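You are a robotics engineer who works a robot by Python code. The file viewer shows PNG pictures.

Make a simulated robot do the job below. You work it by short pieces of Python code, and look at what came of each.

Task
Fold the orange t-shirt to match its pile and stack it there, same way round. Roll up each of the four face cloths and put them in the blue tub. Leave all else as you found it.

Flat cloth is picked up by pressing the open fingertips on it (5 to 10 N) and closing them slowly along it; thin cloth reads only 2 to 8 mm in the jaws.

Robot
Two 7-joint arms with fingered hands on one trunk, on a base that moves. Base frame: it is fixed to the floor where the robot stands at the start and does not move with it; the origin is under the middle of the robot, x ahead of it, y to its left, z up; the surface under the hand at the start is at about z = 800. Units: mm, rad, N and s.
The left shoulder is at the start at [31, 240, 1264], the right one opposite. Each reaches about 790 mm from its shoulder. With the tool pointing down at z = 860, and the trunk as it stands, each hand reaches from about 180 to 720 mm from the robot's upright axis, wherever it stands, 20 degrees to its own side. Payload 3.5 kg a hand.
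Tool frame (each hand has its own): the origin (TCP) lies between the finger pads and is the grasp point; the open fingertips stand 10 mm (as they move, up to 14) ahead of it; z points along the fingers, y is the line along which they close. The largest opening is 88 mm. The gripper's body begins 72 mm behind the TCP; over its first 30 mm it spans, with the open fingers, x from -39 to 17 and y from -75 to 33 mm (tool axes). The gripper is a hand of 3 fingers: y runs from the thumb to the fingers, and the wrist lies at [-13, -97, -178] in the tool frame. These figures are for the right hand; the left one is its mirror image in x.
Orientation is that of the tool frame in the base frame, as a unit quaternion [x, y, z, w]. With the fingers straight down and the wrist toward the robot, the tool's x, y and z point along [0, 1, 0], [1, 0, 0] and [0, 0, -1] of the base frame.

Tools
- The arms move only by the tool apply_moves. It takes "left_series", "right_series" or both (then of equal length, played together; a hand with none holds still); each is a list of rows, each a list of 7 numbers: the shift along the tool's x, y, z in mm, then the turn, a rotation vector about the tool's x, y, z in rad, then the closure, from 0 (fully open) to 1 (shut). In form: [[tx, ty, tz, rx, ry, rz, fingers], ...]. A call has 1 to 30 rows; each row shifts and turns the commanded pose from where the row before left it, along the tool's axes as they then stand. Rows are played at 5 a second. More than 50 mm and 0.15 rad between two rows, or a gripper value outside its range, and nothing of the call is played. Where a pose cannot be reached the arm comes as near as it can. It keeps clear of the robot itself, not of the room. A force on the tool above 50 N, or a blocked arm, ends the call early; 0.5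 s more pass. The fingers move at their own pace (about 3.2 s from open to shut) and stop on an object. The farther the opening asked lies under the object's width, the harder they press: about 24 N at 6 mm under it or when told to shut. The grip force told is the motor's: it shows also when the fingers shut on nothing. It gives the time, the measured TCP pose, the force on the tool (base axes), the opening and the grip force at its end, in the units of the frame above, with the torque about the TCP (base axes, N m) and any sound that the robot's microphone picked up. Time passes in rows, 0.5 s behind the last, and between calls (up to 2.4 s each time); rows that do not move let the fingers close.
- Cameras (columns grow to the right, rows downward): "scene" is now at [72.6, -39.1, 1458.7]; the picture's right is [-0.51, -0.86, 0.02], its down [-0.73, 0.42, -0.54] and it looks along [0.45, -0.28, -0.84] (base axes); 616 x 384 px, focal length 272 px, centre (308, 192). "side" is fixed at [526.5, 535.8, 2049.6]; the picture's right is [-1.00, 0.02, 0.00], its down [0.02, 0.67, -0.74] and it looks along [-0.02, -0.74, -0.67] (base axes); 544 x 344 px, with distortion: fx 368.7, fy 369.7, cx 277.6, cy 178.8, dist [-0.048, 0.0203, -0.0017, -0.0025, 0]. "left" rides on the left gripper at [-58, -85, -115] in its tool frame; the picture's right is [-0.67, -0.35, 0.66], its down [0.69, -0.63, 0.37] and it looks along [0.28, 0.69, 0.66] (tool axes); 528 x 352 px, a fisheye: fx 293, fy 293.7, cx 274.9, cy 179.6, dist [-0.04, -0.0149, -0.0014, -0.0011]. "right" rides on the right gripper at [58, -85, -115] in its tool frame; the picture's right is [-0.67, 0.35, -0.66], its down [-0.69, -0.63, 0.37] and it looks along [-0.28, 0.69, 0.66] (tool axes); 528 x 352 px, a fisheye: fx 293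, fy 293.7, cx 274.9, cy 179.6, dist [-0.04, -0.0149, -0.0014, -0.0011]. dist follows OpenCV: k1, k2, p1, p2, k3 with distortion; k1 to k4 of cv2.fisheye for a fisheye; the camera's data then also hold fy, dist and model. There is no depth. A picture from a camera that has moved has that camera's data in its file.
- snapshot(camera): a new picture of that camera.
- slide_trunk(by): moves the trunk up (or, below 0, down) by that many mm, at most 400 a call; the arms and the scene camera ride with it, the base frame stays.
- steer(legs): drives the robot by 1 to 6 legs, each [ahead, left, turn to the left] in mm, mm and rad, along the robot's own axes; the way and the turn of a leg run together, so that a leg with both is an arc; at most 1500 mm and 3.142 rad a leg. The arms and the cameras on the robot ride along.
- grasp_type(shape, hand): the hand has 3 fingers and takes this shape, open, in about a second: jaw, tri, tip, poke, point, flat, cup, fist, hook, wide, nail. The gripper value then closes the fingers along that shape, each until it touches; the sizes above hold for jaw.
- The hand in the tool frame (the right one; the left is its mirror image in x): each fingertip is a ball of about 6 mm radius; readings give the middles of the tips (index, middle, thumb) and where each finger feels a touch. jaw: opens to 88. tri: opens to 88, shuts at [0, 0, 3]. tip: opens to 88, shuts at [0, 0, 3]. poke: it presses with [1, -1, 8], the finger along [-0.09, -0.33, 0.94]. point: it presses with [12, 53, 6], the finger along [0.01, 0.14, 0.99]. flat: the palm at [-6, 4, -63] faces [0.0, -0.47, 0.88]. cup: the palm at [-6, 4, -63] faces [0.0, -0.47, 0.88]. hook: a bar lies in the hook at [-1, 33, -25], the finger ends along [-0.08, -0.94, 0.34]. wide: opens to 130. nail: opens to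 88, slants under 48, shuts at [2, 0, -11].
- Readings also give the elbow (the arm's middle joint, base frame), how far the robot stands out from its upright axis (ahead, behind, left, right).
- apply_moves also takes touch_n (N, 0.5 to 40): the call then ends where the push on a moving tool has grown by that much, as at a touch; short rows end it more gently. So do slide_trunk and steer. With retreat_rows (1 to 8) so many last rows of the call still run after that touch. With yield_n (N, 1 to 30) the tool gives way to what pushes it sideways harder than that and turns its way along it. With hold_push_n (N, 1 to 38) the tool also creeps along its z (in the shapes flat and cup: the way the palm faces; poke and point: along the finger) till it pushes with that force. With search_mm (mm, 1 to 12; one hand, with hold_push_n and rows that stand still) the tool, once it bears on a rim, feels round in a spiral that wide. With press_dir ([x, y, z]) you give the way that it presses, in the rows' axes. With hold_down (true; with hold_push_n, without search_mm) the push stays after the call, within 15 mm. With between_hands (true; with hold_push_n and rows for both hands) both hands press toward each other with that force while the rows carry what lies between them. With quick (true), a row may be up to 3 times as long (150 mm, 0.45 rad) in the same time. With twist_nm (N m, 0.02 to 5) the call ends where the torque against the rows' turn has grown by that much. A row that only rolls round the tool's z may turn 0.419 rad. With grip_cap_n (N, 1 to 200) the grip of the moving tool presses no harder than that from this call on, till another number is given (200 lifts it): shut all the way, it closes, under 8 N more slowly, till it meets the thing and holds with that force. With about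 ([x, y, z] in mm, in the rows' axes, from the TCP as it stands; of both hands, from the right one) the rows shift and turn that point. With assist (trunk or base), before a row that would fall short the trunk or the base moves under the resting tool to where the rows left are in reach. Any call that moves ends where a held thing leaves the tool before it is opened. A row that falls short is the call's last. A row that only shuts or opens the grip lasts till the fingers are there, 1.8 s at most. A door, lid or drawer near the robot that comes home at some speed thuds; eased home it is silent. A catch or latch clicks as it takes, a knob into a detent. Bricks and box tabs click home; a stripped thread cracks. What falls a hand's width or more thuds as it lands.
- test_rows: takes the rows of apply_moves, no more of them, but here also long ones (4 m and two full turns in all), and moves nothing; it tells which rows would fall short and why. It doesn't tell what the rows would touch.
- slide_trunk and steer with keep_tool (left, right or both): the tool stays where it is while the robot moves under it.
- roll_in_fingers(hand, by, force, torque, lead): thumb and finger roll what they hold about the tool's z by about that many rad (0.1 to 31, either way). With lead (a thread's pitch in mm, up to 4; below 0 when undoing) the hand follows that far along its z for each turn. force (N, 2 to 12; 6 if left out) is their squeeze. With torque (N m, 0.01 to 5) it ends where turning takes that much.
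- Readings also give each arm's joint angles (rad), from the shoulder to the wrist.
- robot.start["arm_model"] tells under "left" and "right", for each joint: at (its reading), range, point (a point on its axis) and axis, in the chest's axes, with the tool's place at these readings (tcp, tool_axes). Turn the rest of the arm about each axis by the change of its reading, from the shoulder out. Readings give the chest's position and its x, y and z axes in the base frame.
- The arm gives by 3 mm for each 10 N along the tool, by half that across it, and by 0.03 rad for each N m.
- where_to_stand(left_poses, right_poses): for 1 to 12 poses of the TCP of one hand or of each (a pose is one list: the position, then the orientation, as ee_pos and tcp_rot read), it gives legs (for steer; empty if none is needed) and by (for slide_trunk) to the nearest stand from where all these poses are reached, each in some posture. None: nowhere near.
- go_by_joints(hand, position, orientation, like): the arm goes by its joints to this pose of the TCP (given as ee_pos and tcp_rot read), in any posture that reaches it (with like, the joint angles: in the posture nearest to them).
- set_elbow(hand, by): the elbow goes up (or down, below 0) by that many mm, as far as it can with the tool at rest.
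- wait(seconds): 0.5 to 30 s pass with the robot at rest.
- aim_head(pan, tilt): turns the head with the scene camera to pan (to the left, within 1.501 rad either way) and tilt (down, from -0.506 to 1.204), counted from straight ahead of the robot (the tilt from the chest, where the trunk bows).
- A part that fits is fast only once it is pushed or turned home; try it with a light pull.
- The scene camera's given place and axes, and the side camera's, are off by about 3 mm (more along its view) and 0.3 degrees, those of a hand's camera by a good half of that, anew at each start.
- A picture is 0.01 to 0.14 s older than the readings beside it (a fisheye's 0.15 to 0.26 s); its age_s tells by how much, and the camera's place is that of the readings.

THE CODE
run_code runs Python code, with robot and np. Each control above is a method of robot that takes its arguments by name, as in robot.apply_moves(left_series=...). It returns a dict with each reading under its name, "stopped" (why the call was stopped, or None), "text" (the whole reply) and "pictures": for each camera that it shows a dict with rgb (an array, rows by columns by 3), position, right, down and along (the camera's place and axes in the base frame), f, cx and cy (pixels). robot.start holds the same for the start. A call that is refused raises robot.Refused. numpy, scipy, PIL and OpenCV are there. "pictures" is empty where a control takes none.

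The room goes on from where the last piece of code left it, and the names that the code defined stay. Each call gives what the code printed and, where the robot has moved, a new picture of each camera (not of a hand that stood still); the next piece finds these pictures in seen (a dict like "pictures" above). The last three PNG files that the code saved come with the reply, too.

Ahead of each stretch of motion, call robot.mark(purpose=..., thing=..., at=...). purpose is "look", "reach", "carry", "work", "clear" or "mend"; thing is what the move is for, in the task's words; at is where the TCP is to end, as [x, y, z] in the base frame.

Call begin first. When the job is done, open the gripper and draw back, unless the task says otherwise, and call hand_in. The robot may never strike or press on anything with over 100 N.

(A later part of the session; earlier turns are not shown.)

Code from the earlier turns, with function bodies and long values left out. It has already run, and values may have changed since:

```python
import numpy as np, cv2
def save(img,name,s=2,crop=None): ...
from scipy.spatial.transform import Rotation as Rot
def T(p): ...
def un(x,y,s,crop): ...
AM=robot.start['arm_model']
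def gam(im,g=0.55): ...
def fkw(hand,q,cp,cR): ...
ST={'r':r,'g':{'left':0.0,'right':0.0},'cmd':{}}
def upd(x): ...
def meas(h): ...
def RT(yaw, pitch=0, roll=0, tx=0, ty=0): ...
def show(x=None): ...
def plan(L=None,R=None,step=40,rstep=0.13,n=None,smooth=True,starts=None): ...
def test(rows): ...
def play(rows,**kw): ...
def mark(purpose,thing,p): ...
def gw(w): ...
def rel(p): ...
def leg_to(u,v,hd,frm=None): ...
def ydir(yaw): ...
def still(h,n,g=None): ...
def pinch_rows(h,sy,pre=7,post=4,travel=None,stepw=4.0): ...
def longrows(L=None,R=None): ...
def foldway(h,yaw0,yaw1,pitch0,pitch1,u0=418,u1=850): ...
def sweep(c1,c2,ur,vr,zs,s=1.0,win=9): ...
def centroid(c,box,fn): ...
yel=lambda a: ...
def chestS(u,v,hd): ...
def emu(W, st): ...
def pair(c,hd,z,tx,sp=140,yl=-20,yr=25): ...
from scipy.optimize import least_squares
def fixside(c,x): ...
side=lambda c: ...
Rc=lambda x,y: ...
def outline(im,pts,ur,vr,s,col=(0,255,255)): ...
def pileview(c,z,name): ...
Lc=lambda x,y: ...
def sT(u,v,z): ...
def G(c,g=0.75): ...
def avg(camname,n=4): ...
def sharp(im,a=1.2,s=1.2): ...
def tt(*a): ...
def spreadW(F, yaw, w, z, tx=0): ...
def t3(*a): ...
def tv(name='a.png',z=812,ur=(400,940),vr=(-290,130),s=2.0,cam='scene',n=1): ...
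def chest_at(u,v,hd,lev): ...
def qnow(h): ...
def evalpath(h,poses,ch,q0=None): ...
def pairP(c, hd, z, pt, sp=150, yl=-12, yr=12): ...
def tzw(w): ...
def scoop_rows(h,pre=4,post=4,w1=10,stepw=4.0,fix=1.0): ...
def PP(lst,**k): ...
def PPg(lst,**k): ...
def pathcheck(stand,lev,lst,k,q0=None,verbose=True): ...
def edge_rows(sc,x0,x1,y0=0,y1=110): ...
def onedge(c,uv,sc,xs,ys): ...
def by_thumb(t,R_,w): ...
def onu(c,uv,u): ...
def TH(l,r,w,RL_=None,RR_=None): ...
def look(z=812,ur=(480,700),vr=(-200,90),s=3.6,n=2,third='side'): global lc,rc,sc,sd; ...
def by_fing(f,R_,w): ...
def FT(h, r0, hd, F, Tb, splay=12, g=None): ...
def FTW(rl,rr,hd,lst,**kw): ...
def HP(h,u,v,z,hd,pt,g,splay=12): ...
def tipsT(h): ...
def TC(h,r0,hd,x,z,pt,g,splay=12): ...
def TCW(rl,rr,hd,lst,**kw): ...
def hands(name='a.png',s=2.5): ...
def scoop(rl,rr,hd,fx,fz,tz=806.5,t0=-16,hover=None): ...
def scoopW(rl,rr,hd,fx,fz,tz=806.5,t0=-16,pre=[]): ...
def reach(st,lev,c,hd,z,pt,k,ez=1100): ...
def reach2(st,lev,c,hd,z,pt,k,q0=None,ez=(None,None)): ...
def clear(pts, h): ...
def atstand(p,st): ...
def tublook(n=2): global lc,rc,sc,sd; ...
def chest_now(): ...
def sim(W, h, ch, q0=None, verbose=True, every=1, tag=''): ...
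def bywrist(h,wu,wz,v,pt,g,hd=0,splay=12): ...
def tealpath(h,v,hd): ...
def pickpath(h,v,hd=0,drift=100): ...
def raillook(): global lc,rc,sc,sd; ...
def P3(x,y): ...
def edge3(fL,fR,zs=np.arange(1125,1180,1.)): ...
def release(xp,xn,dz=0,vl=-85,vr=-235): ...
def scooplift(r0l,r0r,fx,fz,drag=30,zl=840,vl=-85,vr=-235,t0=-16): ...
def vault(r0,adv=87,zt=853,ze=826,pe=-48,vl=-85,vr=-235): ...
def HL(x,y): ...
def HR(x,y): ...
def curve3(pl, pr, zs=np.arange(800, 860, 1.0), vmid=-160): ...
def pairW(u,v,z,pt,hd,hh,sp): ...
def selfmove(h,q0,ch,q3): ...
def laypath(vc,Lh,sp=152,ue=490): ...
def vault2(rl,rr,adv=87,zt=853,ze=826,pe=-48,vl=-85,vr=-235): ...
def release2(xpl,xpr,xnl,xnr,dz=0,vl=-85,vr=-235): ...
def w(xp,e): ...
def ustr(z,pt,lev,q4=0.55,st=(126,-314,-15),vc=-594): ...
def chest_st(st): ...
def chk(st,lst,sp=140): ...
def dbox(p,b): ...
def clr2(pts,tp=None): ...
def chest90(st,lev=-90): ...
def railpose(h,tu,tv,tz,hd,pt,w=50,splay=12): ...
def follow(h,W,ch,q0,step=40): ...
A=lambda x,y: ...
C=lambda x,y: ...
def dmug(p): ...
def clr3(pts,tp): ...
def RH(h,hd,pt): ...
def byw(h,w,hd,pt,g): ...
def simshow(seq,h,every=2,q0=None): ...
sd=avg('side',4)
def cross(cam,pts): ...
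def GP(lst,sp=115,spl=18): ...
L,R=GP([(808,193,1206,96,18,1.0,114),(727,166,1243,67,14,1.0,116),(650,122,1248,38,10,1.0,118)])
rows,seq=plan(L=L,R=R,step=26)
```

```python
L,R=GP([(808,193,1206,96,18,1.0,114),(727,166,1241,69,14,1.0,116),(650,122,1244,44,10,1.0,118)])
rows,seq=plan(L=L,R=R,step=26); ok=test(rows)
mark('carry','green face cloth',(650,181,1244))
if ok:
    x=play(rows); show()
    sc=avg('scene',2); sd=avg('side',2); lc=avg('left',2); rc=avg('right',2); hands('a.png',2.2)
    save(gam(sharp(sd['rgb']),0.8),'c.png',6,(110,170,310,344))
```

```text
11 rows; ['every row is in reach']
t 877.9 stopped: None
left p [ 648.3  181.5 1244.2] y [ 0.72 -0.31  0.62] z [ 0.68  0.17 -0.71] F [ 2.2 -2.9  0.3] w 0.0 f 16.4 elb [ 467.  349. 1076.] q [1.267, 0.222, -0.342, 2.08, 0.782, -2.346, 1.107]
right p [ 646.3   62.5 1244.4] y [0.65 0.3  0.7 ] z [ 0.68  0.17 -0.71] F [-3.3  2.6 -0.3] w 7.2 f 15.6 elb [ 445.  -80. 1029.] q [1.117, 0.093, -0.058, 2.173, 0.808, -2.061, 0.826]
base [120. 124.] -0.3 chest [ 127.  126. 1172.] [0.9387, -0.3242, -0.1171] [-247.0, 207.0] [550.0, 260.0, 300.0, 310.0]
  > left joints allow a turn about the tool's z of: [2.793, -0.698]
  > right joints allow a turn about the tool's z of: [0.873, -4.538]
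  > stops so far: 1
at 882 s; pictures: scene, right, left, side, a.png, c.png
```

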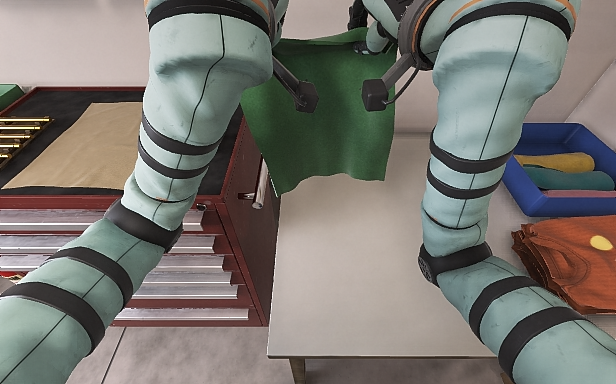

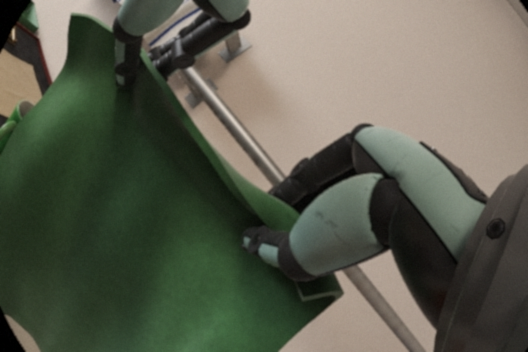

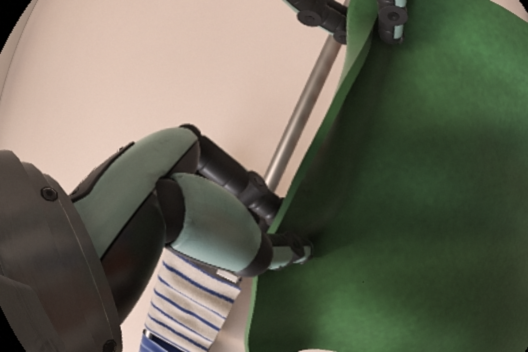

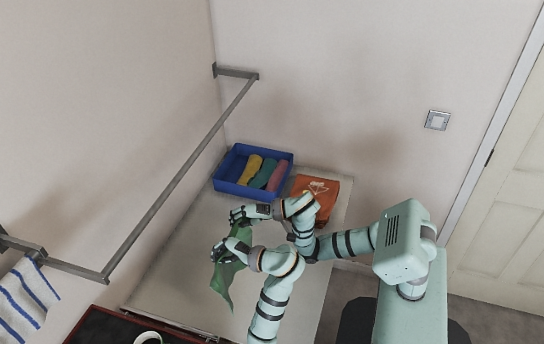

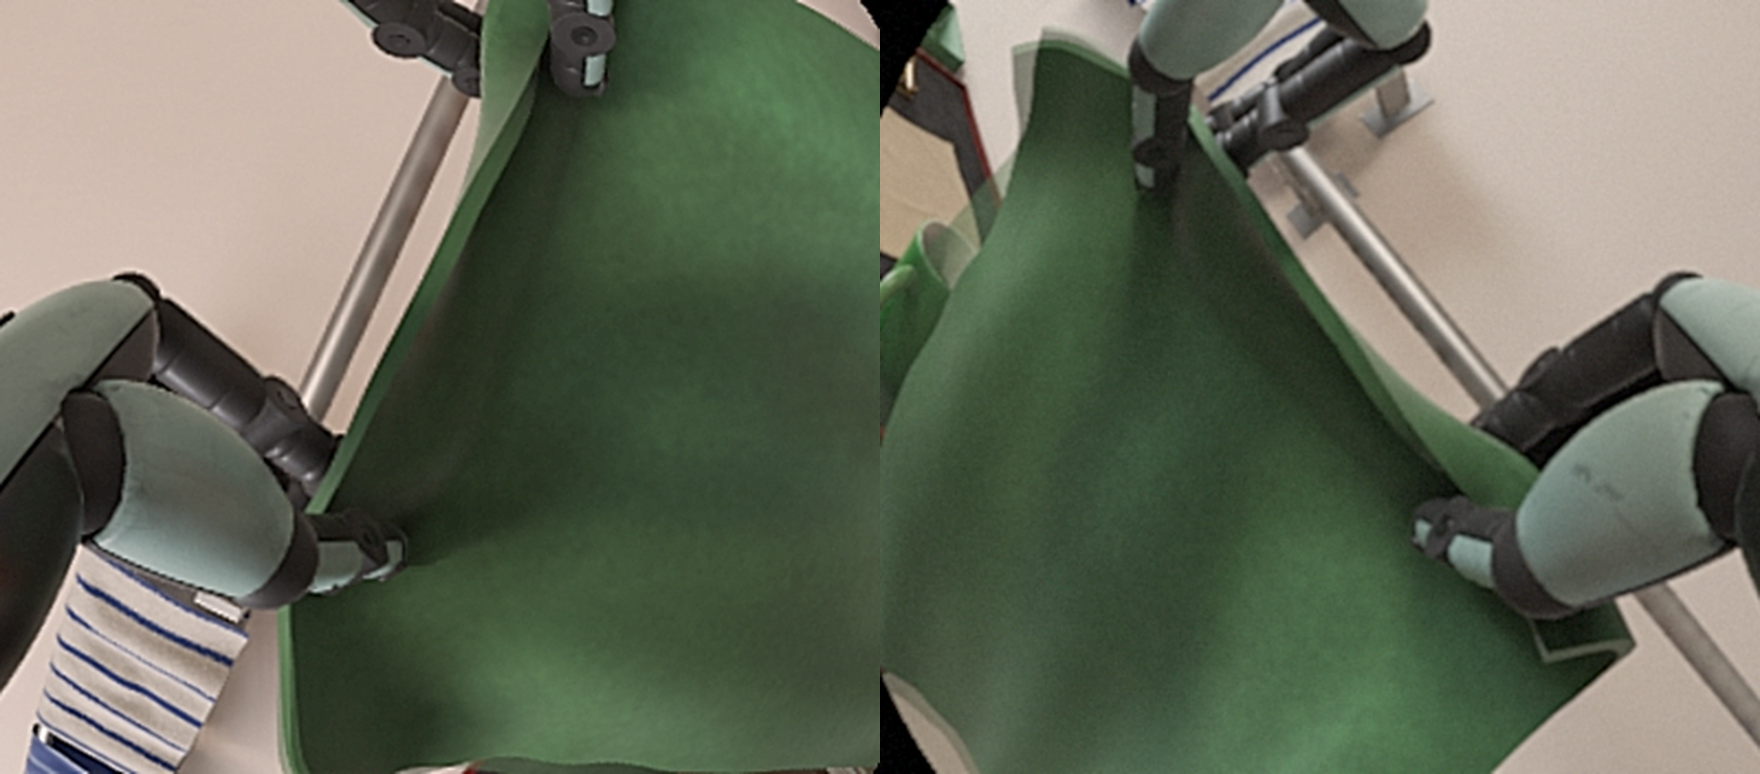

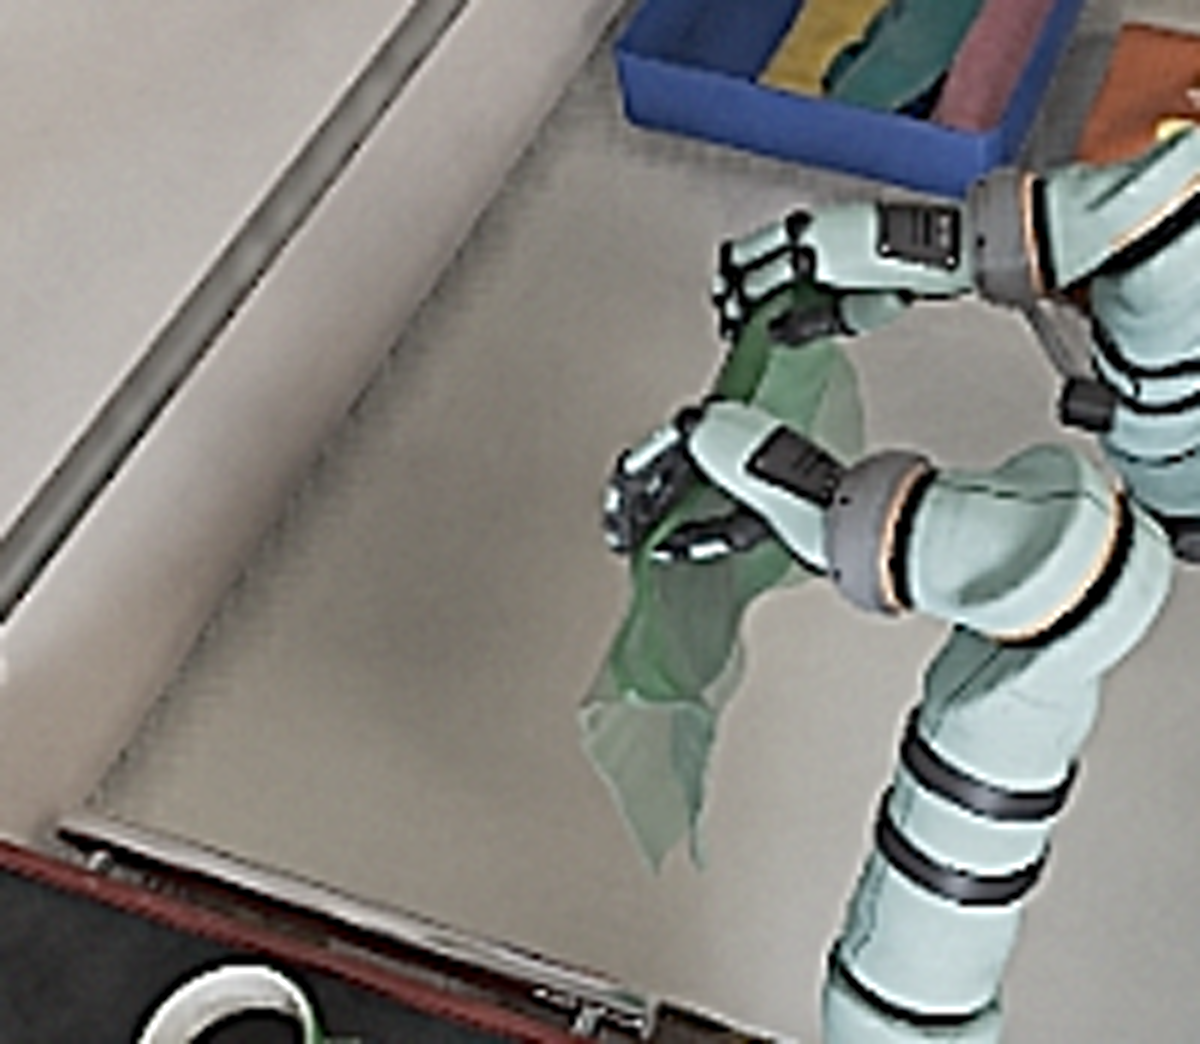

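```python
mark('carry','green face cloth',(506,-105,829))
x=upd(robot.steer(legs=[leg_to(139,-160,0)])); show()
sc=avg('scene',1); sd=avg('side',1); lc=avg('left',1); rc=avg('right',1); hands('a.png',2.2)
save(gam(sharp(sd['rgb']),0.8),'c.png',8,(190,130,330,290)); save(gam(sharp(sc['rgb']),0.8),'b.png',4,(180,0,460,240))
```

```text
t 885.6 stopped: None
left p [ 669.5 -104.  1244.2] y [ 0.72 -0.3   0.62] z [ 0.68  0.17 -0.71] F [ 1.3 -2.3 -0.8] w 0.0 f 16.1 elb [ 488.   64. 1076.] q [1.269, 0.22, -0.344, 2.077, 0.777, -2.347, 1.11]
right p [ 667.9 -222.9 1243.6] y [0.65 0.3  0.7 ] z [ 0.68  0.17 -0.71] F [-4.7  2.7 -0.2] w 7.2 f 16.3 elb [ 465. -366. 1028.] q [1.117, 0.091, -0.058, 2.171, 0.805, -2.059, 0.822]
base [ 142. -162.] 0.1 chest [ 148. -160. 1172.] [0.9393, -0.3224, -0.1175] [-248.0, 207.0] [550.0, 260.0, 300.0, 310.0]
  > stops so far: 1
at 888 s; pictures: scene, right, left, side, a.png, c.png, b.png
```

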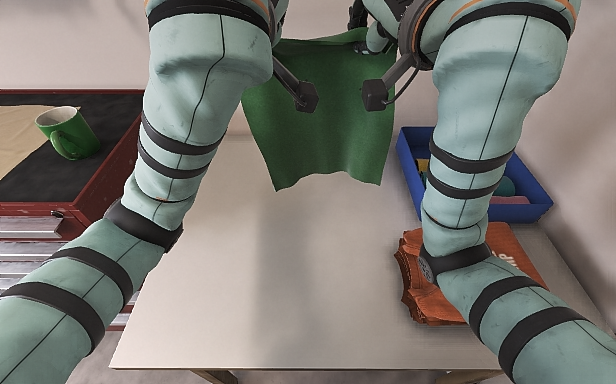

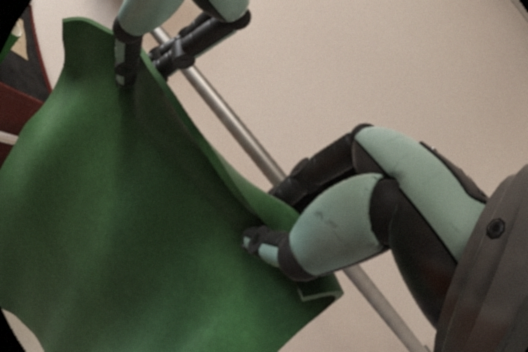

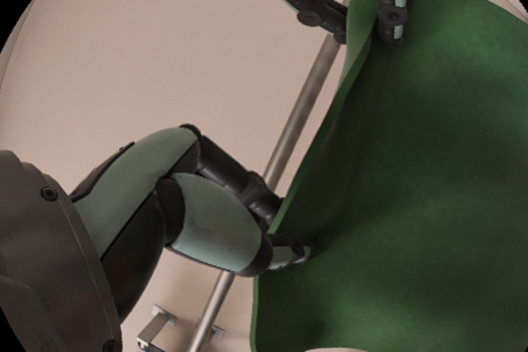

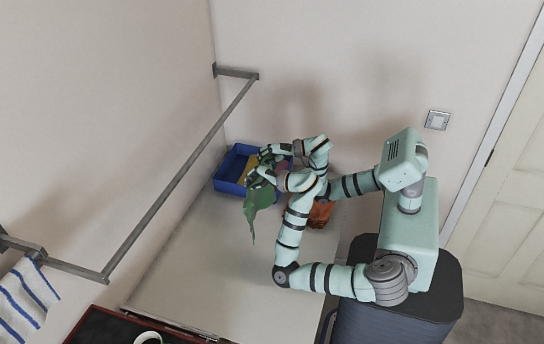

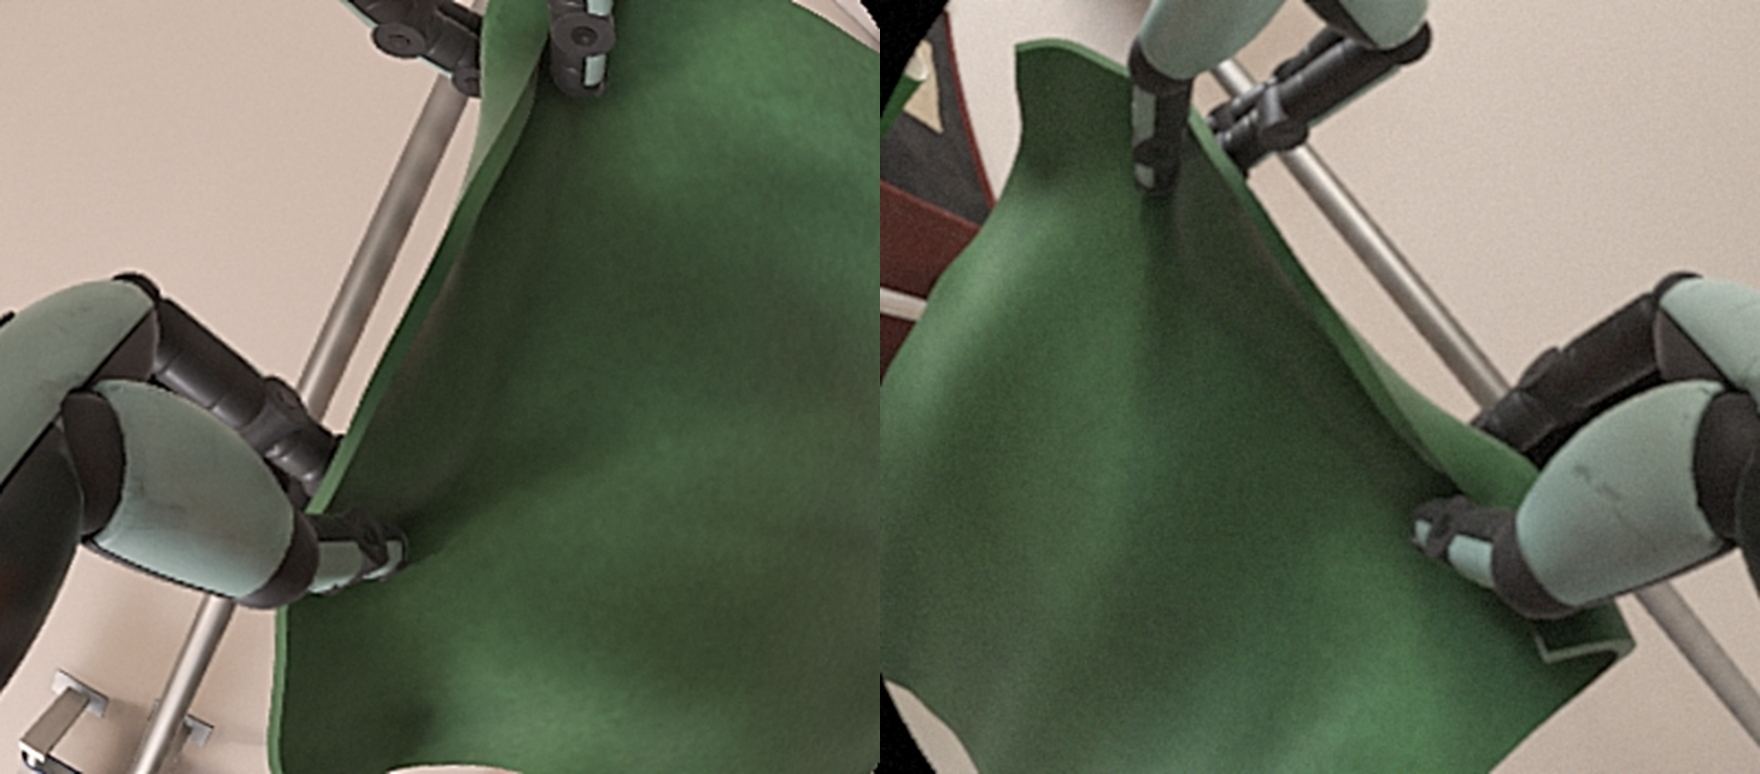

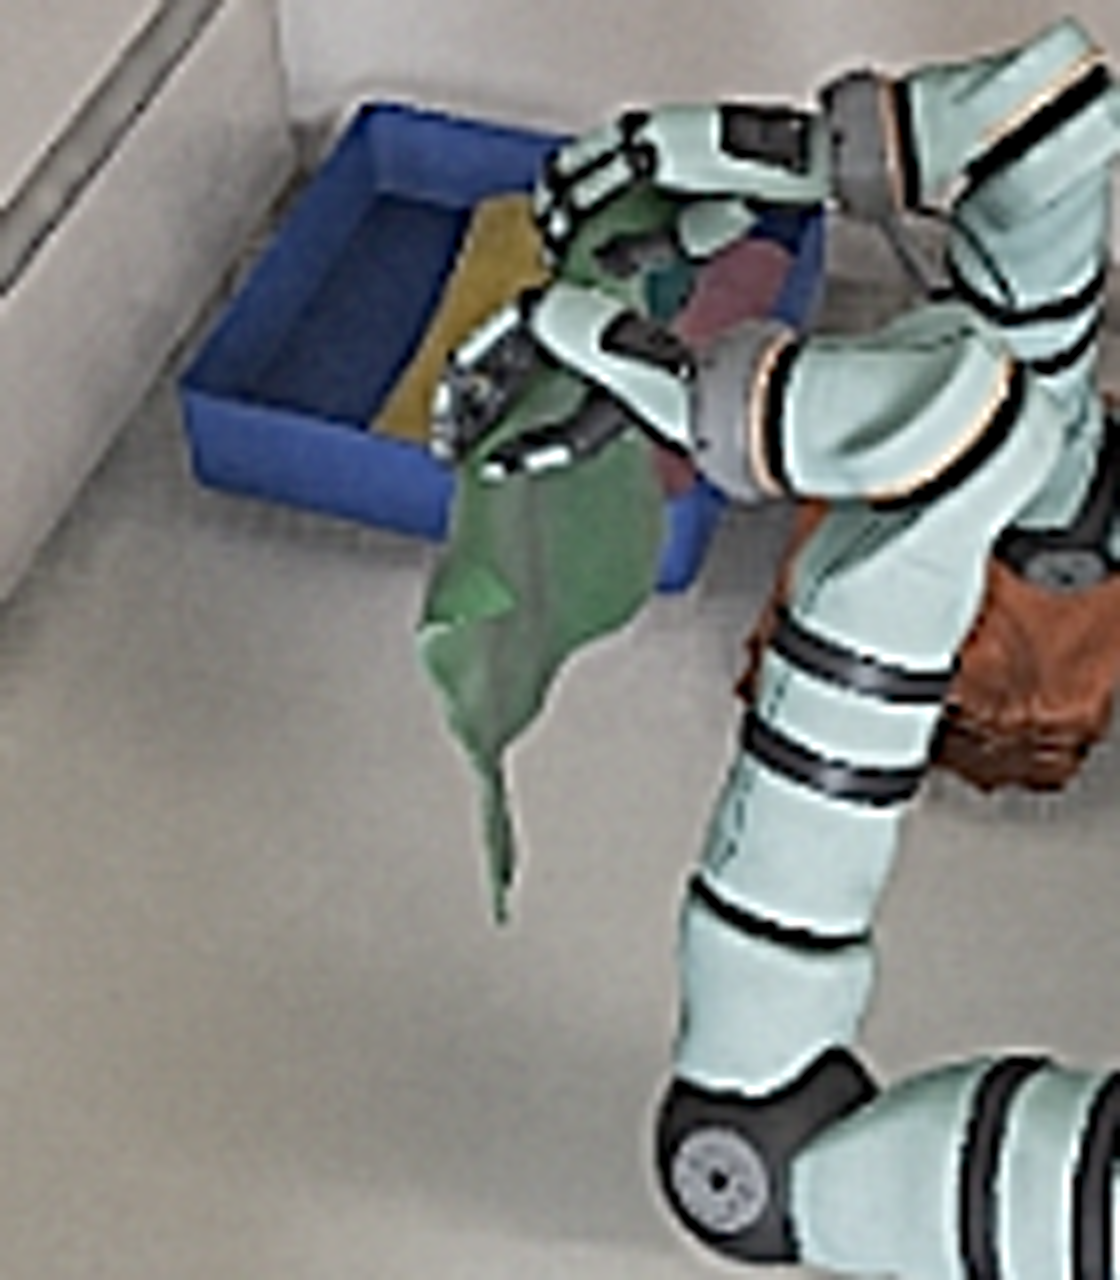

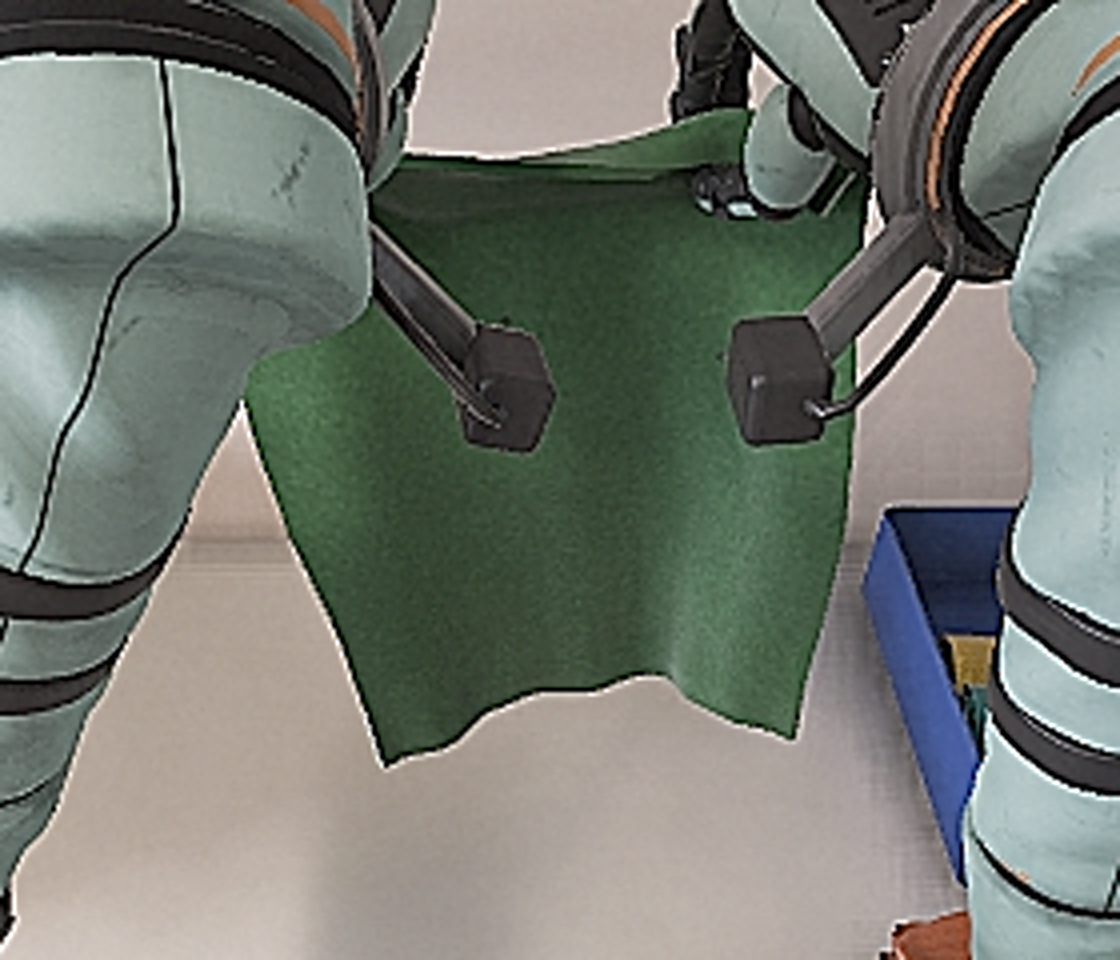

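```python
S=side(sd); A=lambda x,y: un(x,y,4,(180,0)); C=lambda x,y: un(x,y,8,(190,130))
print('bottom-left',t3((sc,A(386,768)),(S,C(500,925))))
for u_ in (640,660,680): print(u_,[T(onu(sc,A(*p),u_)).round(0).tolist() for p in [(386,768),(540,690),(660,675),(795,741)]])
print('top-left corner',t3((rc,((1017-880)/2.2,45/2.2)),(S,C(515,603))),t3((rc,((1017-880)/2.2,45/2.2)),(S,C(420,632))))
```

```text
bottom-left (array([665.8, -91.3, 948.6]), [1.1, 1.1])
640 [[636.0, 119.0, 976.0], [661.0, 48.0, 1029.0], [678.0, -3.0, 1039.0], [701.0, -69.0, 996.0]]
660 [[654.0, 129.0, 954.0], [680.0, 54.0, 1010.0], [698.0, -0.0, 1020.0], [722.0, -69.0, 975.0]]
680 [[671.0, 139.0, 931.0], [699.0, 60.0, 991.0], [719.0, 3.0, 1002.0], [744.0, -70.0, 954.0]]
top-left corner (array([ 626.8,  -43. , 1225.4]), [1.2, 1.2]) (array([ 651.1,  -14.9, 1222.8]), [7.5, 7.5])
at 888 s; pictures: none, as the robot has not moved
```

```python
for u_ in (650,665,680): print(u_,[onu(sc,A(*p),u_).round(0).tolist() for p in [(245,400),(320,590),(386,768),(450,745),(540,690),(660,675),(720,720),(795,741),(850,480),(865,200)]])
sc=avg('scene',1); sd=avg('side',1)
save(gam(sharp(sd['rgb']),0.8),'c.png',8,(190,130,330,290)); save(gam(sharp(sc['rgb']),0.8),'b.png',4,(180,0,460,240))
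```

```text
650 [[650.0, -59.0, 1169.0], [650.0, -75.0, 1079.0], [650.0, -93.0, 965.0], [650.0, -127.0, 982.0], [650.0, -171.0, 1020.0], [650.0, -227.0, 1030.0], [650.0, -259.0, 1000.0], [650.0, -298.0, 985.0], [650.0, -291.0, 1135.0], [650.0, -272.0, 1239.0]]
665 [[665.0, -55.0, 1160.0], [665.0, -71.0, 1067.0], [665.0, -91.0, 948.0], [665.0, -126.0, 966.0], [665.0, -172.0, 1006.0], [665.0, -230.0, 1016.0], [665.0, -263.0, 985.0], [665.0, -304.0, 969.0], [665.0, -297.0, 1125.0], [665.0, -277.0, 1233.0]]
680 [[680.0, -51.0, 1152.0], [680.0, -68.0, 1055.0], [680.0, -88.0, 931.0], [680.0, -124.0, 950.0], [680.0, -172.0, 991.0], [680.0, -232.0, 1002.0], [680.0, -267.0, 970.0], [680.0, -309.0, 954.0], [680.0, -302.0, 1115.0], [680.0, -281.0, 1228.0]]
at 889 s; pictures: c.png, b.png
```

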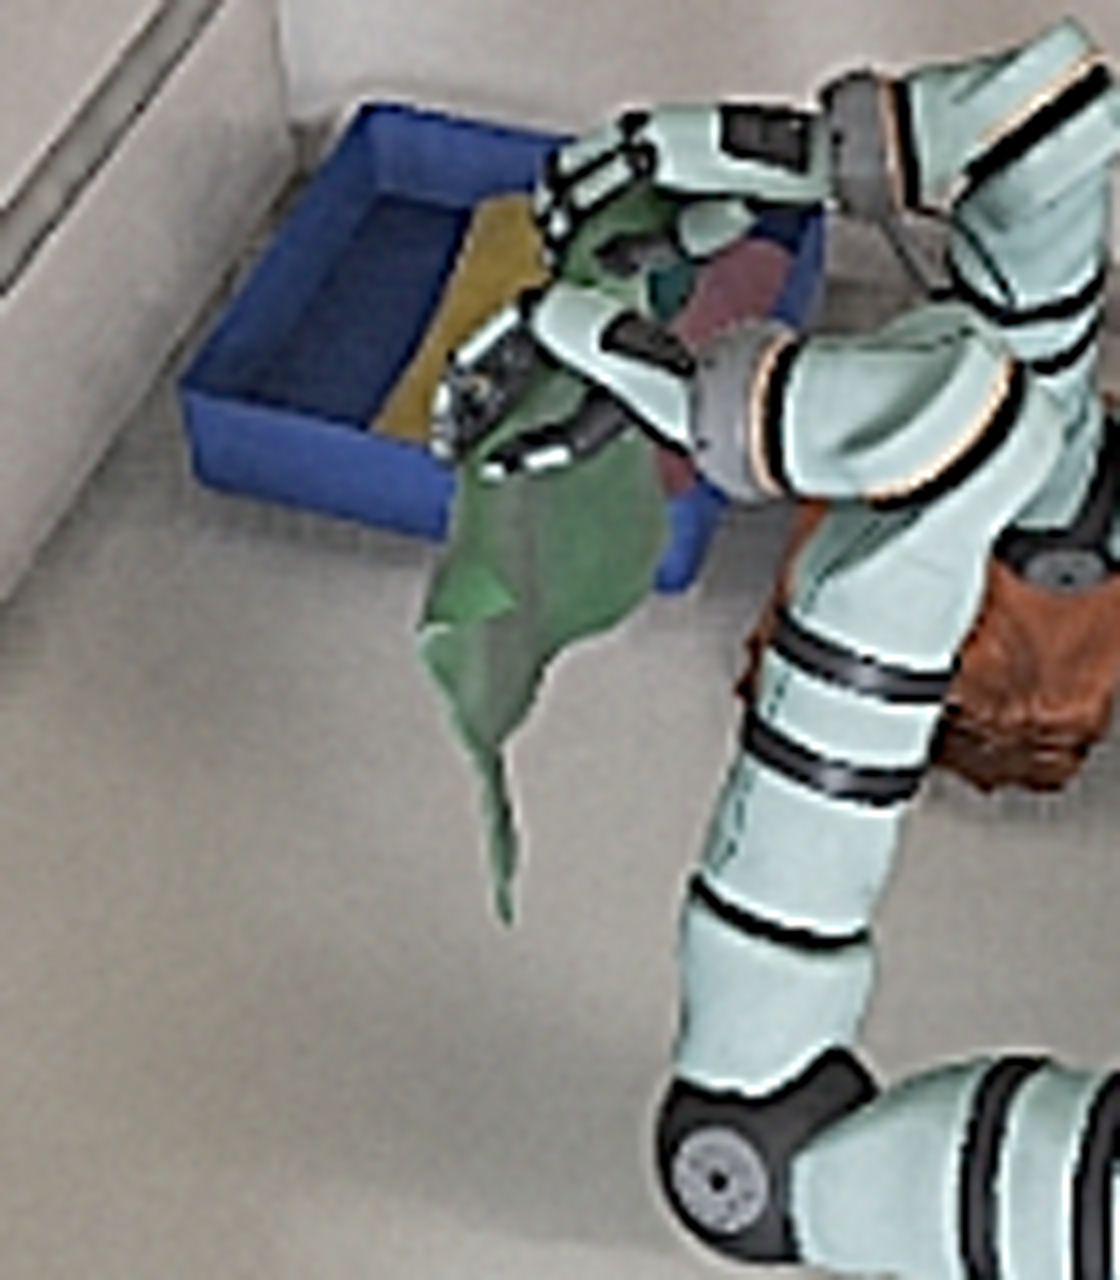

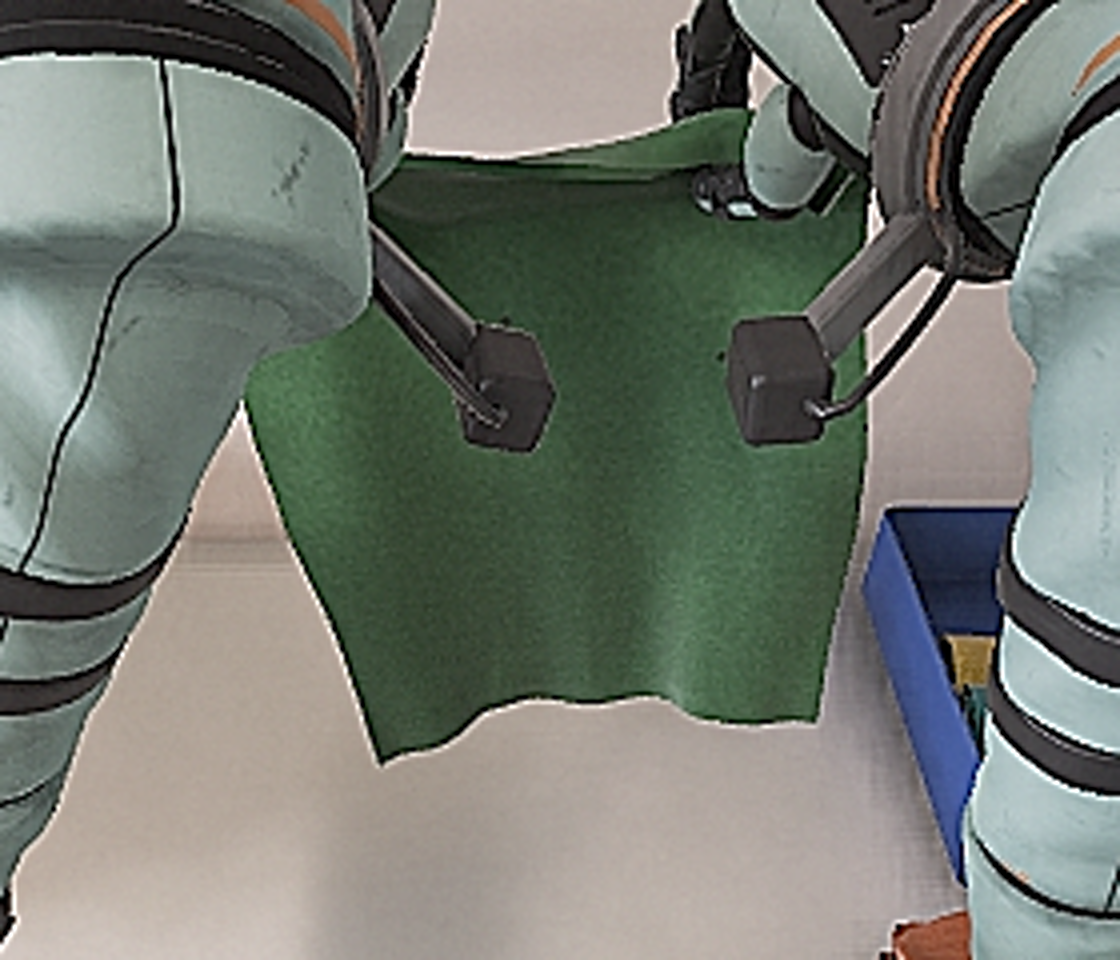

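```python
def greenlay(vc=-160,ue=478,sp=119,dz=24,e=8):
    du=ue-505
    # u, z, pitch, twist, stagger (du,dz of the left hand; the right gets the opposite)
    k=[(735,1140+dz,32,9,0,e),(778,1090+dz,20,8,0,e),(766,1056+dz,18,8,0,e),(720+du,1030+dz,14,7,-.2*e,e),(668+du,997+dz*.8,9,6,-.45*e,.9*e),(610+du,950+dz*.5,3,5,-.65*e,.75*e),(552+du,897+dz*.2,-4,4,-.85*e,.5*e),(ue+6,862,-14,3,-e,.2*e),(ue+1,841,-32,2,-.6*e,.4*e),(ue+13,829,-50,1,.4*e,.1*e),(ue+32,829,-62,0,e,0)]
    L,R=GP([(u,vc,z,pt,tw,1.0) for u,z,pt,tw,a,b in k],sp=sp)
    L=[(p+[a[4],0,a[5]],R_,g_) for (p,R_,g_),a in zip(L,k)]; R=[(p-[a[4],0,a[5]],R_,g_) for (p,R_,g_),a in zip(R,k)]
    return L,R
L,R=greenlay(vc=-166,sp=117)
rows,seq=plan(L=L,R=R,step=[35,35]+[26]*6+[12,8,8]); print(len(rows['left']))
def simshow2(seq,h,every=3,q0=None):
    o=sim(seq,h,chest_now(),q0=q0,verbose=False); lo,hi=np.array(AM[h]['range']).T
    for i,(a,s_) in enumerate(zip(o,seq)):
        if i%every==every-1 or i==len(o)-1: print(h[0],i,np.round(s_[0]),'e%.0f m%.2f'%(a[1],min((a[0]-lo).min(),(hi-a[0]).min())),a[0].round(1),'elb',a[2][3].round(0),'wr',a[2][5].round(0),clear(a[2],h),clr3(a[2],s_[0]).split('tab')[1])
    return o
o=simshow2(seq['left'],'left'); o=simshow2(seq['right'],'right')
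```

```text
36
l 2 [ 717. -107. 1193.] e0 m0.63 [ 1.2  0.3 -0.4  1.9  0.8 -2.2  1.1] elb [ 488.   80. 1069.] wr [ 540.  -94. 1292.] pile 446 rim 566 wall 676  269
l 5 [ 778. -108. 1122.] e0 m0.67 [ 1.3  0.3 -0.4  1.5  0.9 -1.9  0.9] elb [ 492.   79. 1079.] wr [ 633.  -91. 1263.] pile 440 rim 533 wall 679  279
l 8 [ 753. -108. 1080.] e0 m0.65 [ 1.2  0.3 -0.4  1.6  0.9 -2.   1. ] elb [ 478.   84. 1045.] wr [ 615.  -90. 1228.] pile 418 rim 512 wall 680  245
l 11 [ 691. -108. 1062.] e0 m0.57 [ 1.   0.2 -0.3  1.9  1.  -2.3  1.1] elb [ 454.   74. 1005.] wr [ 562.  -87. 1217.] pile 404 rim 517 wall 683  205
l 14 [ 637. -108. 1023.] e0 m0.35 [ 0.9  0.1 -0.3  2.   1.  -2.5  1.3] elb [418.  58. 962.] wr [ 522.  -84. 1189.] pile 381 rim 514 wall 686  162
l 17 [ 592. -108.  982.] e0 m0.25 [ 0.7  0.  -0.4  2.1  1.1 -2.6  1.3] elb [377.  51. 928.] wr [ 490.  -82. 1156.] pile 363 rim 509 wall 688  128
l 20 [ 548. -108.  937.] e0 m0.24 [ 0.5  0.  -0.5  2.2  1.  -2.6  1.4] elb [333.  58. 901.] wr [ 461.  -80. 1118.] pile 348 rim 505 wall 690  106
l 23 [ 501. -108.  890.] e0 m0.26 [ 0.4  0.  -0.5  2.3  1.  -2.6  1.4] elb [289.  69. 882.] wr [ 437.  -77. 1080.] pile 330 rim 502 wall 693  114
l 26 [ 475. -108.  856.] e0 m0.09 [ 0.3 -0.1 -0.4  2.2  1.2 -2.8  1.4] elb [257.  36. 876.] wr [ 454.  -74. 1055.] pile 319 rim 486 wall 696  131
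l 29 [ 476. -108.  839.] e20 m0.03 [ 0.3 -0.4 -0.2  2.   1.1 -2.8  1.2] elb [246. -36. 895.] wr [ 500.  -70. 1025.] pile 304 rim 457 wall 700  132
l 32 [ 494. -108.  830.] e42 m0.03 [ 0.4 -0.4 -0.   1.7  1.1 -2.8  1.2] elb [287. -37. 906.] wr [559. -70. 991.] pile 296 rim 425 wall 700  110
l 35 [ 518. -108.  829.] e51 m0.03 [ 0.9 -0.4  0.4  1.1  1.  -2.8  1.2] elb [379. -47. 963.] wr [664. -78. 956.] pile 280 rim 386 wall 692  92
r 2 [ 716. -224. 1179.] e0 m0.52 [ 1.   0.1 -0.1  2.   0.8 -1.9  0.8] elb [ 457. -381. 1008.] wr [ 547. -294. 1267.] pile 113 rim 285 wall 375  208
r 5 [ 778. -224. 1106.] e0 m0.54 [ 1.1  0.1 -0.1  1.6  0.8 -1.8  0.7] elb [ 466. -381. 1023.] wr [ 637. -291. 1236.] pile 128 rim 284 wall 375  223
r 8 [ 753. -224. 1064.] e0 m0.51 [ 1.   0.1 -0.1  1.7  0.8 -1.8  0.7] elb [ 445. -382.  992.] wr [ 619. -290. 1201.] pile 97 rim 284 wall 375  192
r 11 [ 695. -224. 1046.] e0 m0.44 [ 0.8  0.  -0.1  1.9  0.9 -2.1  0.8] elb [ 416. -369.  961.] wr [ 568. -288. 1191.] pile 66 rim 301 wall 374  161
r 14 [ 645. -224. 1009.] e0 m0.37 [ 0.7 -0.  -0.1  2.1  0.9 -2.3  0.9] elb [ 380. -357.  931.] wr [ 530. -285. 1166.] pile 58 rim 323 wall 373  131
r 17 [ 602. -224.  970.] e0 m0.33 [ 0.6 -0.1 -0.2  2.2  0.9 -2.3  1. ] elb [ 340. -352.  907.] wr [ 501. -283. 1135.] pile 77 rim 342 wall 373  111
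r 20 [ 560. -224.  927.] e0 m0.28 [ 0.4 -0.1 -0.3  2.2  0.9 -2.3  1. ] elb [ 297. -355.  887.] wr [ 473. -280. 1101.] pile 96 rim 355 wall 372  113
r 23 [ 516. -224.  884.] e0 m0.25 [ 0.3 -0.1 -0.3  2.3  0.9 -2.4  1. ] elb [ 254. -357.  875.] wr [ 451. -278. 1069.] pile 110 rim 359 wall 372  133
r 26 [ 488. -224.  851.] e0 m0.17 [ 0.2 -0.2 -0.3  2.2  1.  -2.6  1.1] elb [ 235. -319.  880.] wr [ 465. -275. 1046.] pile 114 rim 340 wall 372  143
r 29 [ 484. -224.  834.] e16 m0.03 [ 0.3 -0.4 -0.1  2.   1.1 -2.8  1.2] elb [ 250. -282.  895.] wr [ 509. -271. 1020.] pile 106 rim 300 wall 372  127
r 32 [ 488. -224.  828.] e44 m0.03 [ 0.4 -0.4  0.   1.8  1.1 -2.8  1.2] elb [ 274. -282.  901.] wr [ 547. -267.  988.] pile 92 rim 265 wall 372  108
r 35 [ 502. -224.  829.] e65 m0.03 [ 0.7 -0.4  0.3  1.3  1.1 -2.8  1.2] elb [ 341. -276.  932.] wr [ 627. -256.  953.] pile 91 rim 224 wall 373  91
at 889 s; pictures: none, as the robot has not moved
```

```python
def q_elb(h,by):
    p,R_=meas(h); q=qnow(h); ch=chest_now(); z0=fkw(h,q,*ch)[2][3][2]
    for z in np.linspace(z0,z0+by,8)[1:]:
        for _ in range(3):
            lo,hi=np.array(AM[h]['range']).T
            def res(q_):
                tp,tR,pts,axs=fkw(h,q_,*ch); return np.r_[(tp-p),200*Rot.from_matrix(R_@tR.T).as_rotvec(),pts[3][2]-z]
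            q=least_squares(res,np.clip(q,lo+.031,hi-.031),bounds=(lo+.03,hi-.03)).x
    return q
for h,bys in (('left',(70,110)),('right',(110,160))):
    for by in bys:
        q=q_elb(h,by); print(h,by,q.round(2),fkw(h,q,*chest_now())[2][3].round(0)); o=simshow2(seq[h],h,6,q0=q)
```

```text
left 70 [ 1.43  0.54 -0.6   2.08  1.05 -2.3   1.47] [ 502.  137. 1145.]
l 5 [ 778. -108. 1122.] e0 m0.89 [ 1.4  0.5 -0.7  1.5  1.1 -1.8  1.1] elb [ 501.  126. 1128.] wr [ 633.  -91. 1263.] pile 450 rim 533 wall 679  328
l 11 [ 691. -108. 1062.] e0 m0.64 [ 1.2  0.5 -0.7  1.9  1.2 -2.1  1.4] elb [ 482.  152. 1080.] wr [ 562.  -88. 1217.] pile 415 rim 517 wall 682  280
l 17 [ 592. -108.  982.] e0 m0.36 [ 1.   0.6 -0.8  2.2  1.4 -2.3  1.7] elb [ 453.  175. 1033.] wr [ 490.  -82. 1156.] pile 374 rim 509 wall 688  233
l 23 [ 501. -108.  890.] e0 m0.23 [ 0.8  0.6 -0.9  2.3  1.3 -2.3  1.9] elb [406. 190. 978.] wr [ 437.  -77. 1080.] pile 330 rim 502 wall 693  178
l 29 [ 476. -108.  839.] e0 m0.54 [ 0.8  0.5 -0.9  2.   1.7 -2.1  1.7] elb [401. 186. 971.] wr [ 512.  -71. 1036.] pile 313 rim 455 wall 699  138
l 35 [ 518. -108.  829.] e0 m0.67 [ 0.9  0.4 -0.8  1.4  2.1 -2.2  1.5] elb [436. 143. 991.] wr [634. -66. 990.] pile 300 rim 410 wall 704  110
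left 110 [ 1.53  0.67 -0.74  2.08  1.13 -2.22  1.6 ] [ 498.  162. 1185.]
l 5 [ 778. -108. 1122.] e0 m0.97 [ 1.5  0.6 -0.8  1.5  1.1 -1.7  1.2] elb [ 502.  140. 1153.] wr [ 633.  -91. 1263.] pile 450 rim 533 wall 679  353
l 11 [ 691. -108. 1062.] e0 m0.64 [ 1.3  0.6 -0.8  1.9  1.3 -2.   1.5] elb [ 488.  172. 1117.] wr [ 562.  -88. 1217.] pile 415 rim 517 wall 682  317
l 17 [ 592. -108.  982.] e0 m0.35 [ 1.2  0.7 -0.9  2.2  1.4 -2.1  1.8] elb [ 467.  194. 1078.] wr [ 490.  -82. 1156.] pile 374 rim 509 wall 688  269
l 23 [ 501. -108.  890.] e0 m0.23 [ 1.   0.7 -1.1  2.3  1.3 -2.1  1.9] elb [ 434.  204. 1023.] wr [ 437.  -77. 1080.] pile 330 rim 502 wall 693  185
l 29 [ 476. -108.  839.] e0 m0.54 [ 0.9  0.6 -1.   2.   1.7 -1.9  1.7] elb [ 424.  201. 1006.] wr [ 512.  -71. 1036.] pile 313 rim 455 wall 699  138
l 35 [ 518. -108.  829.] e0 m0.71 [ 1.   0.5 -1.   1.4  2.2 -2.   1.4] elb [ 449.  154. 1014.] wr [634. -66. 990.] pile 300 rim 410 wall 704  110
right 110 [ 1.29  0.78 -0.51  2.18  1.   -1.73  1.37] [ 475. -529. 1138.]
r 5 [ 778. -224. 1106.] e0 m0.89 [ 1.3  0.7 -0.6  1.6  1.1 -1.5  1.1] elb [ 483. -498. 1109.] wr [ 637. -291. 1236.] pile 214 rim 315 wall 272  309
r 11 [ 695. -224. 1046.] e0 m0.56 [ 1.1  0.7 -0.7  2.   1.1 -1.6  1.3] elb [ 458. -527. 1074.] wr [ 568. -288. 1191.] pile 179 rim 309 wall 243  274
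r 17 [ 602. -224.  970.] e0 m0.32 [ 0.9  0.7 -0.8  2.2  1.2 -1.8  1.6] elb [ 431. -544. 1040.] wr [ 501. -283. 1135.] pile 145 rim 312 wall 226  240
r 23 [ 516. -224.  884.] e0 m0.22 [ 0.8  0.7 -0.9  2.3  1.2 -1.9  1.7] elb [ 395. -551.  998.] wr [ 451. -278. 1069.] pile 108 rim 318 wall 219  177
r 29 [ 484. -224.  834.] e0 m0.53 [ 0.8  0.7 -0.9  2.   1.6 -1.9  1.6] elb [ 406. -535.  998.] wr [ 518. -272. 1029.] pile 105 rim 276 wall 235  131
r 35 [ 502. -224.  829.] e0 m0.71 [ 1.   0.6 -1.   1.5  2.1 -2.   1.5] elb [ 441. -492. 1012.] wr [ 618. -267.  990.] pile 103 rim 216 wall 278  110
right 160 [ 1.42  0.95 -0.7   2.19  1.   -1.6   1.5 ] [ 463. -557. 1188.]
r 5 [ 778. -224. 1106.] e0 m0.88 [ 1.4  0.8 -0.8  1.6  1.1 -1.3  1.2] elb [ 482. -517. 1149.] wr [ 637. -291. 1236.] pile 254 rim 341 wall 253  349
r 11 [ 695. -224. 1046.] e0 m0.56 [ 1.2  0.9 -0.9  2.   1.2 -1.5  1.4] elb [ 463. -547. 1124.] wr [ 568. -288. 1191.] pile 229 rim 334 wall 223  318
r 17 [ 602. -224.  970.] e0 m0.31 [ 1.1  0.9 -1.   2.2  1.2 -1.6  1.7] elb [ 445. -562. 1094.] wr [ 501. -283. 1135.] pile 199 rim 328 wall 208  253
r 23 [ 516. -224.  884.] e0 m0.21 [ 1.   0.8 -1.1  2.3  1.2 -1.7  1.8] elb [ 423. -563. 1050.] wr [ 451. -278. 1069.] pile 155 rim 319 wall 207  177
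r 29 [ 484. -224.  834.] e0 m0.52 [ 1.   0.8 -1.1  2.   1.6 -1.6  1.6] elb [ 431. -546. 1042.] wr [ 518. -272. 1029.] pile 137 rim 276 wall 224  131
r 35 [ 502. -224.  829.] e0 m0.67 [ 1.1  0.6 -1.2  1.5  2.2 -1.8  1.4] elb [ 456. -499. 1043.] wr [ 618. -267.  990.] pile 112 rim 217 wall 271  110
at 889 s; pictures: none, as the robot has not moved
```

```python
x=upd(robot.set_elbow(hand='right',by=165)); x=upd(robot.set_elbow(hand='left',by=120)); show()
L,R=greenlay(vc=-166,sp=117)
rows,seq=plan(L=L,R=R,step=[35,35]+[26]*6+[12,8,8])
o=simshow2(seq['left'],'left',6); o=simshow2(seq['right'],'right',6)
test({h:v[:30] for h,v in rows.items()})
print([i for i,s_ in enumerate(seq['left']) if any(np.allclose(s_[0],w_[0]) for w_ in L)])
```

```text
t 891.9 stopped: None
left p [ 669.4 -104.3 1244.2] y [ 0.72 -0.3   0.62] z [ 0.68  0.17 -0.71] F [ 1.6 -3.  -0.2] w 0.0 f 15.9 elb [ 492.  167. 1198.] q [1.559, 0.71, -0.78, 2.091, 1.148, -2.201, 1.627]
right p [ 667.4 -222.6 1243.4] y [0.65 0.3  0.7 ] z [ 0.68  0.17 -0.71] F [-4.   2.7 -0.3] w 7.2 f 15.5 elb [ 462. -557. 1192.] q [1.438, 0.949, -0.717, 2.192, 1.009, -1.604, 1.517]
base [ 142. -162.] 0.1 chest [ 148. -160. 1172.] [0.9394, -0.3223, -0.1167] [-248.0, 207.0] [550.0, 260.0, 390.0, 470.0]
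  > stops so far: 1
l 5 [ 778. -108. 1122.] e0 m0.99 [ 1.5  0.6 -0.8  1.5  1.1 -1.7  1.2] elb [ 501.  144. 1161.] wr [ 633.  -91. 1263.] pile 450 rim 533 wall 679  361
l 11 [ 691. -108. 1062.] e0 m0.64 [ 1.3  0.7 -0.9  1.9  1.3 -1.9  1.5] elb [ 488.  176. 1128.] wr [ 562.  -87. 1217.] pile 415 rim 517 wall 683  328
l 17 [ 592. -108.  982.] e0 m0.36 [ 1.2  0.7 -1.   2.2  1.4 -2.1  1.8] elb [ 469.  197. 1091.] wr [ 490.  -82. 1156.] pile 374 rim 509 wall 688  269
l 23 [ 501. -108.  890.] e0 m0.23 [ 1.   0.7 -1.1  2.3  1.3 -2.   2. ] elb [ 439.  207. 1035.] wr [ 437.  -77. 1080.] pile 330 rim 502 wall 693  185
l 29 [ 476. -108.  839.] e0 m0.54 [ 0.9  0.6 -1.1  2.   1.7 -1.9  1.7] elb [ 429.  203. 1016.] wr [ 512.  -71. 1036.] pile 313 rim 455 wall 699  138
l 35 [ 518. -108.  829.] e0 m0.70 [ 1.   0.5 -1.   1.4  2.2 -2.   1.4] elb [ 452.  155. 1021.] wr [634. -66. 990.] pile 300 rim 410 wall 704  110
r 5 [ 778. -224. 1106.] e0 m0.88 [ 1.4  0.8 -0.9  1.6  1.1 -1.3  1.2] elb [ 482. -518. 1152.] wr [ 637. -291. 1236.] pile 257 rim 343 wall 252  352
r 11 [ 695. -224. 1046.] e0 m0.56 [ 1.2  0.9 -0.9  2.   1.1 -1.5  1.4] elb [ 462. -547. 1127.] wr [ 568. -288. 1191.] pile 232 rim 336 wall 223  318
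r 17 [ 602. -224.  970.] e0 m0.31 [ 1.1  0.9 -1.   2.2  1.2 -1.6  1.7] elb [ 445. -562. 1097.] wr [ 501. -283. 1135.] pile 202 rim 329 wall 208  253
r 23 [ 516. -224.  884.] e0 m0.22 [ 1.   0.8 -1.1  2.3  1.2 -1.7  1.8] elb [ 424. -563. 1053.] wr [ 451. -278. 1069.] pile 158 rim 320 wall 207  177
r 29 [ 484. -224.  834.] e0 m0.52 [ 1.   0.8 -1.1  2.   1.6 -1.6  1.6] elb [ 432. -546. 1044.] wr [ 518. -272. 1029.] pile 138 rim 276 wall 224  131
r 35 [ 502. -224.  829.] e0 m0.67 [ 1.1  0.6 -1.2  1.5  2.2 -1.8  1.4] elb [ 457. -498. 1044.] wr [ 618. -267.  990.] pile 112 rim 217 wall 272  110
30 rows; ['every row is in reach']
[3, 5, 7, 11, 14, 18, 22, 25, 28, 32, 35]
at 894 s; pictures: scene, side
```

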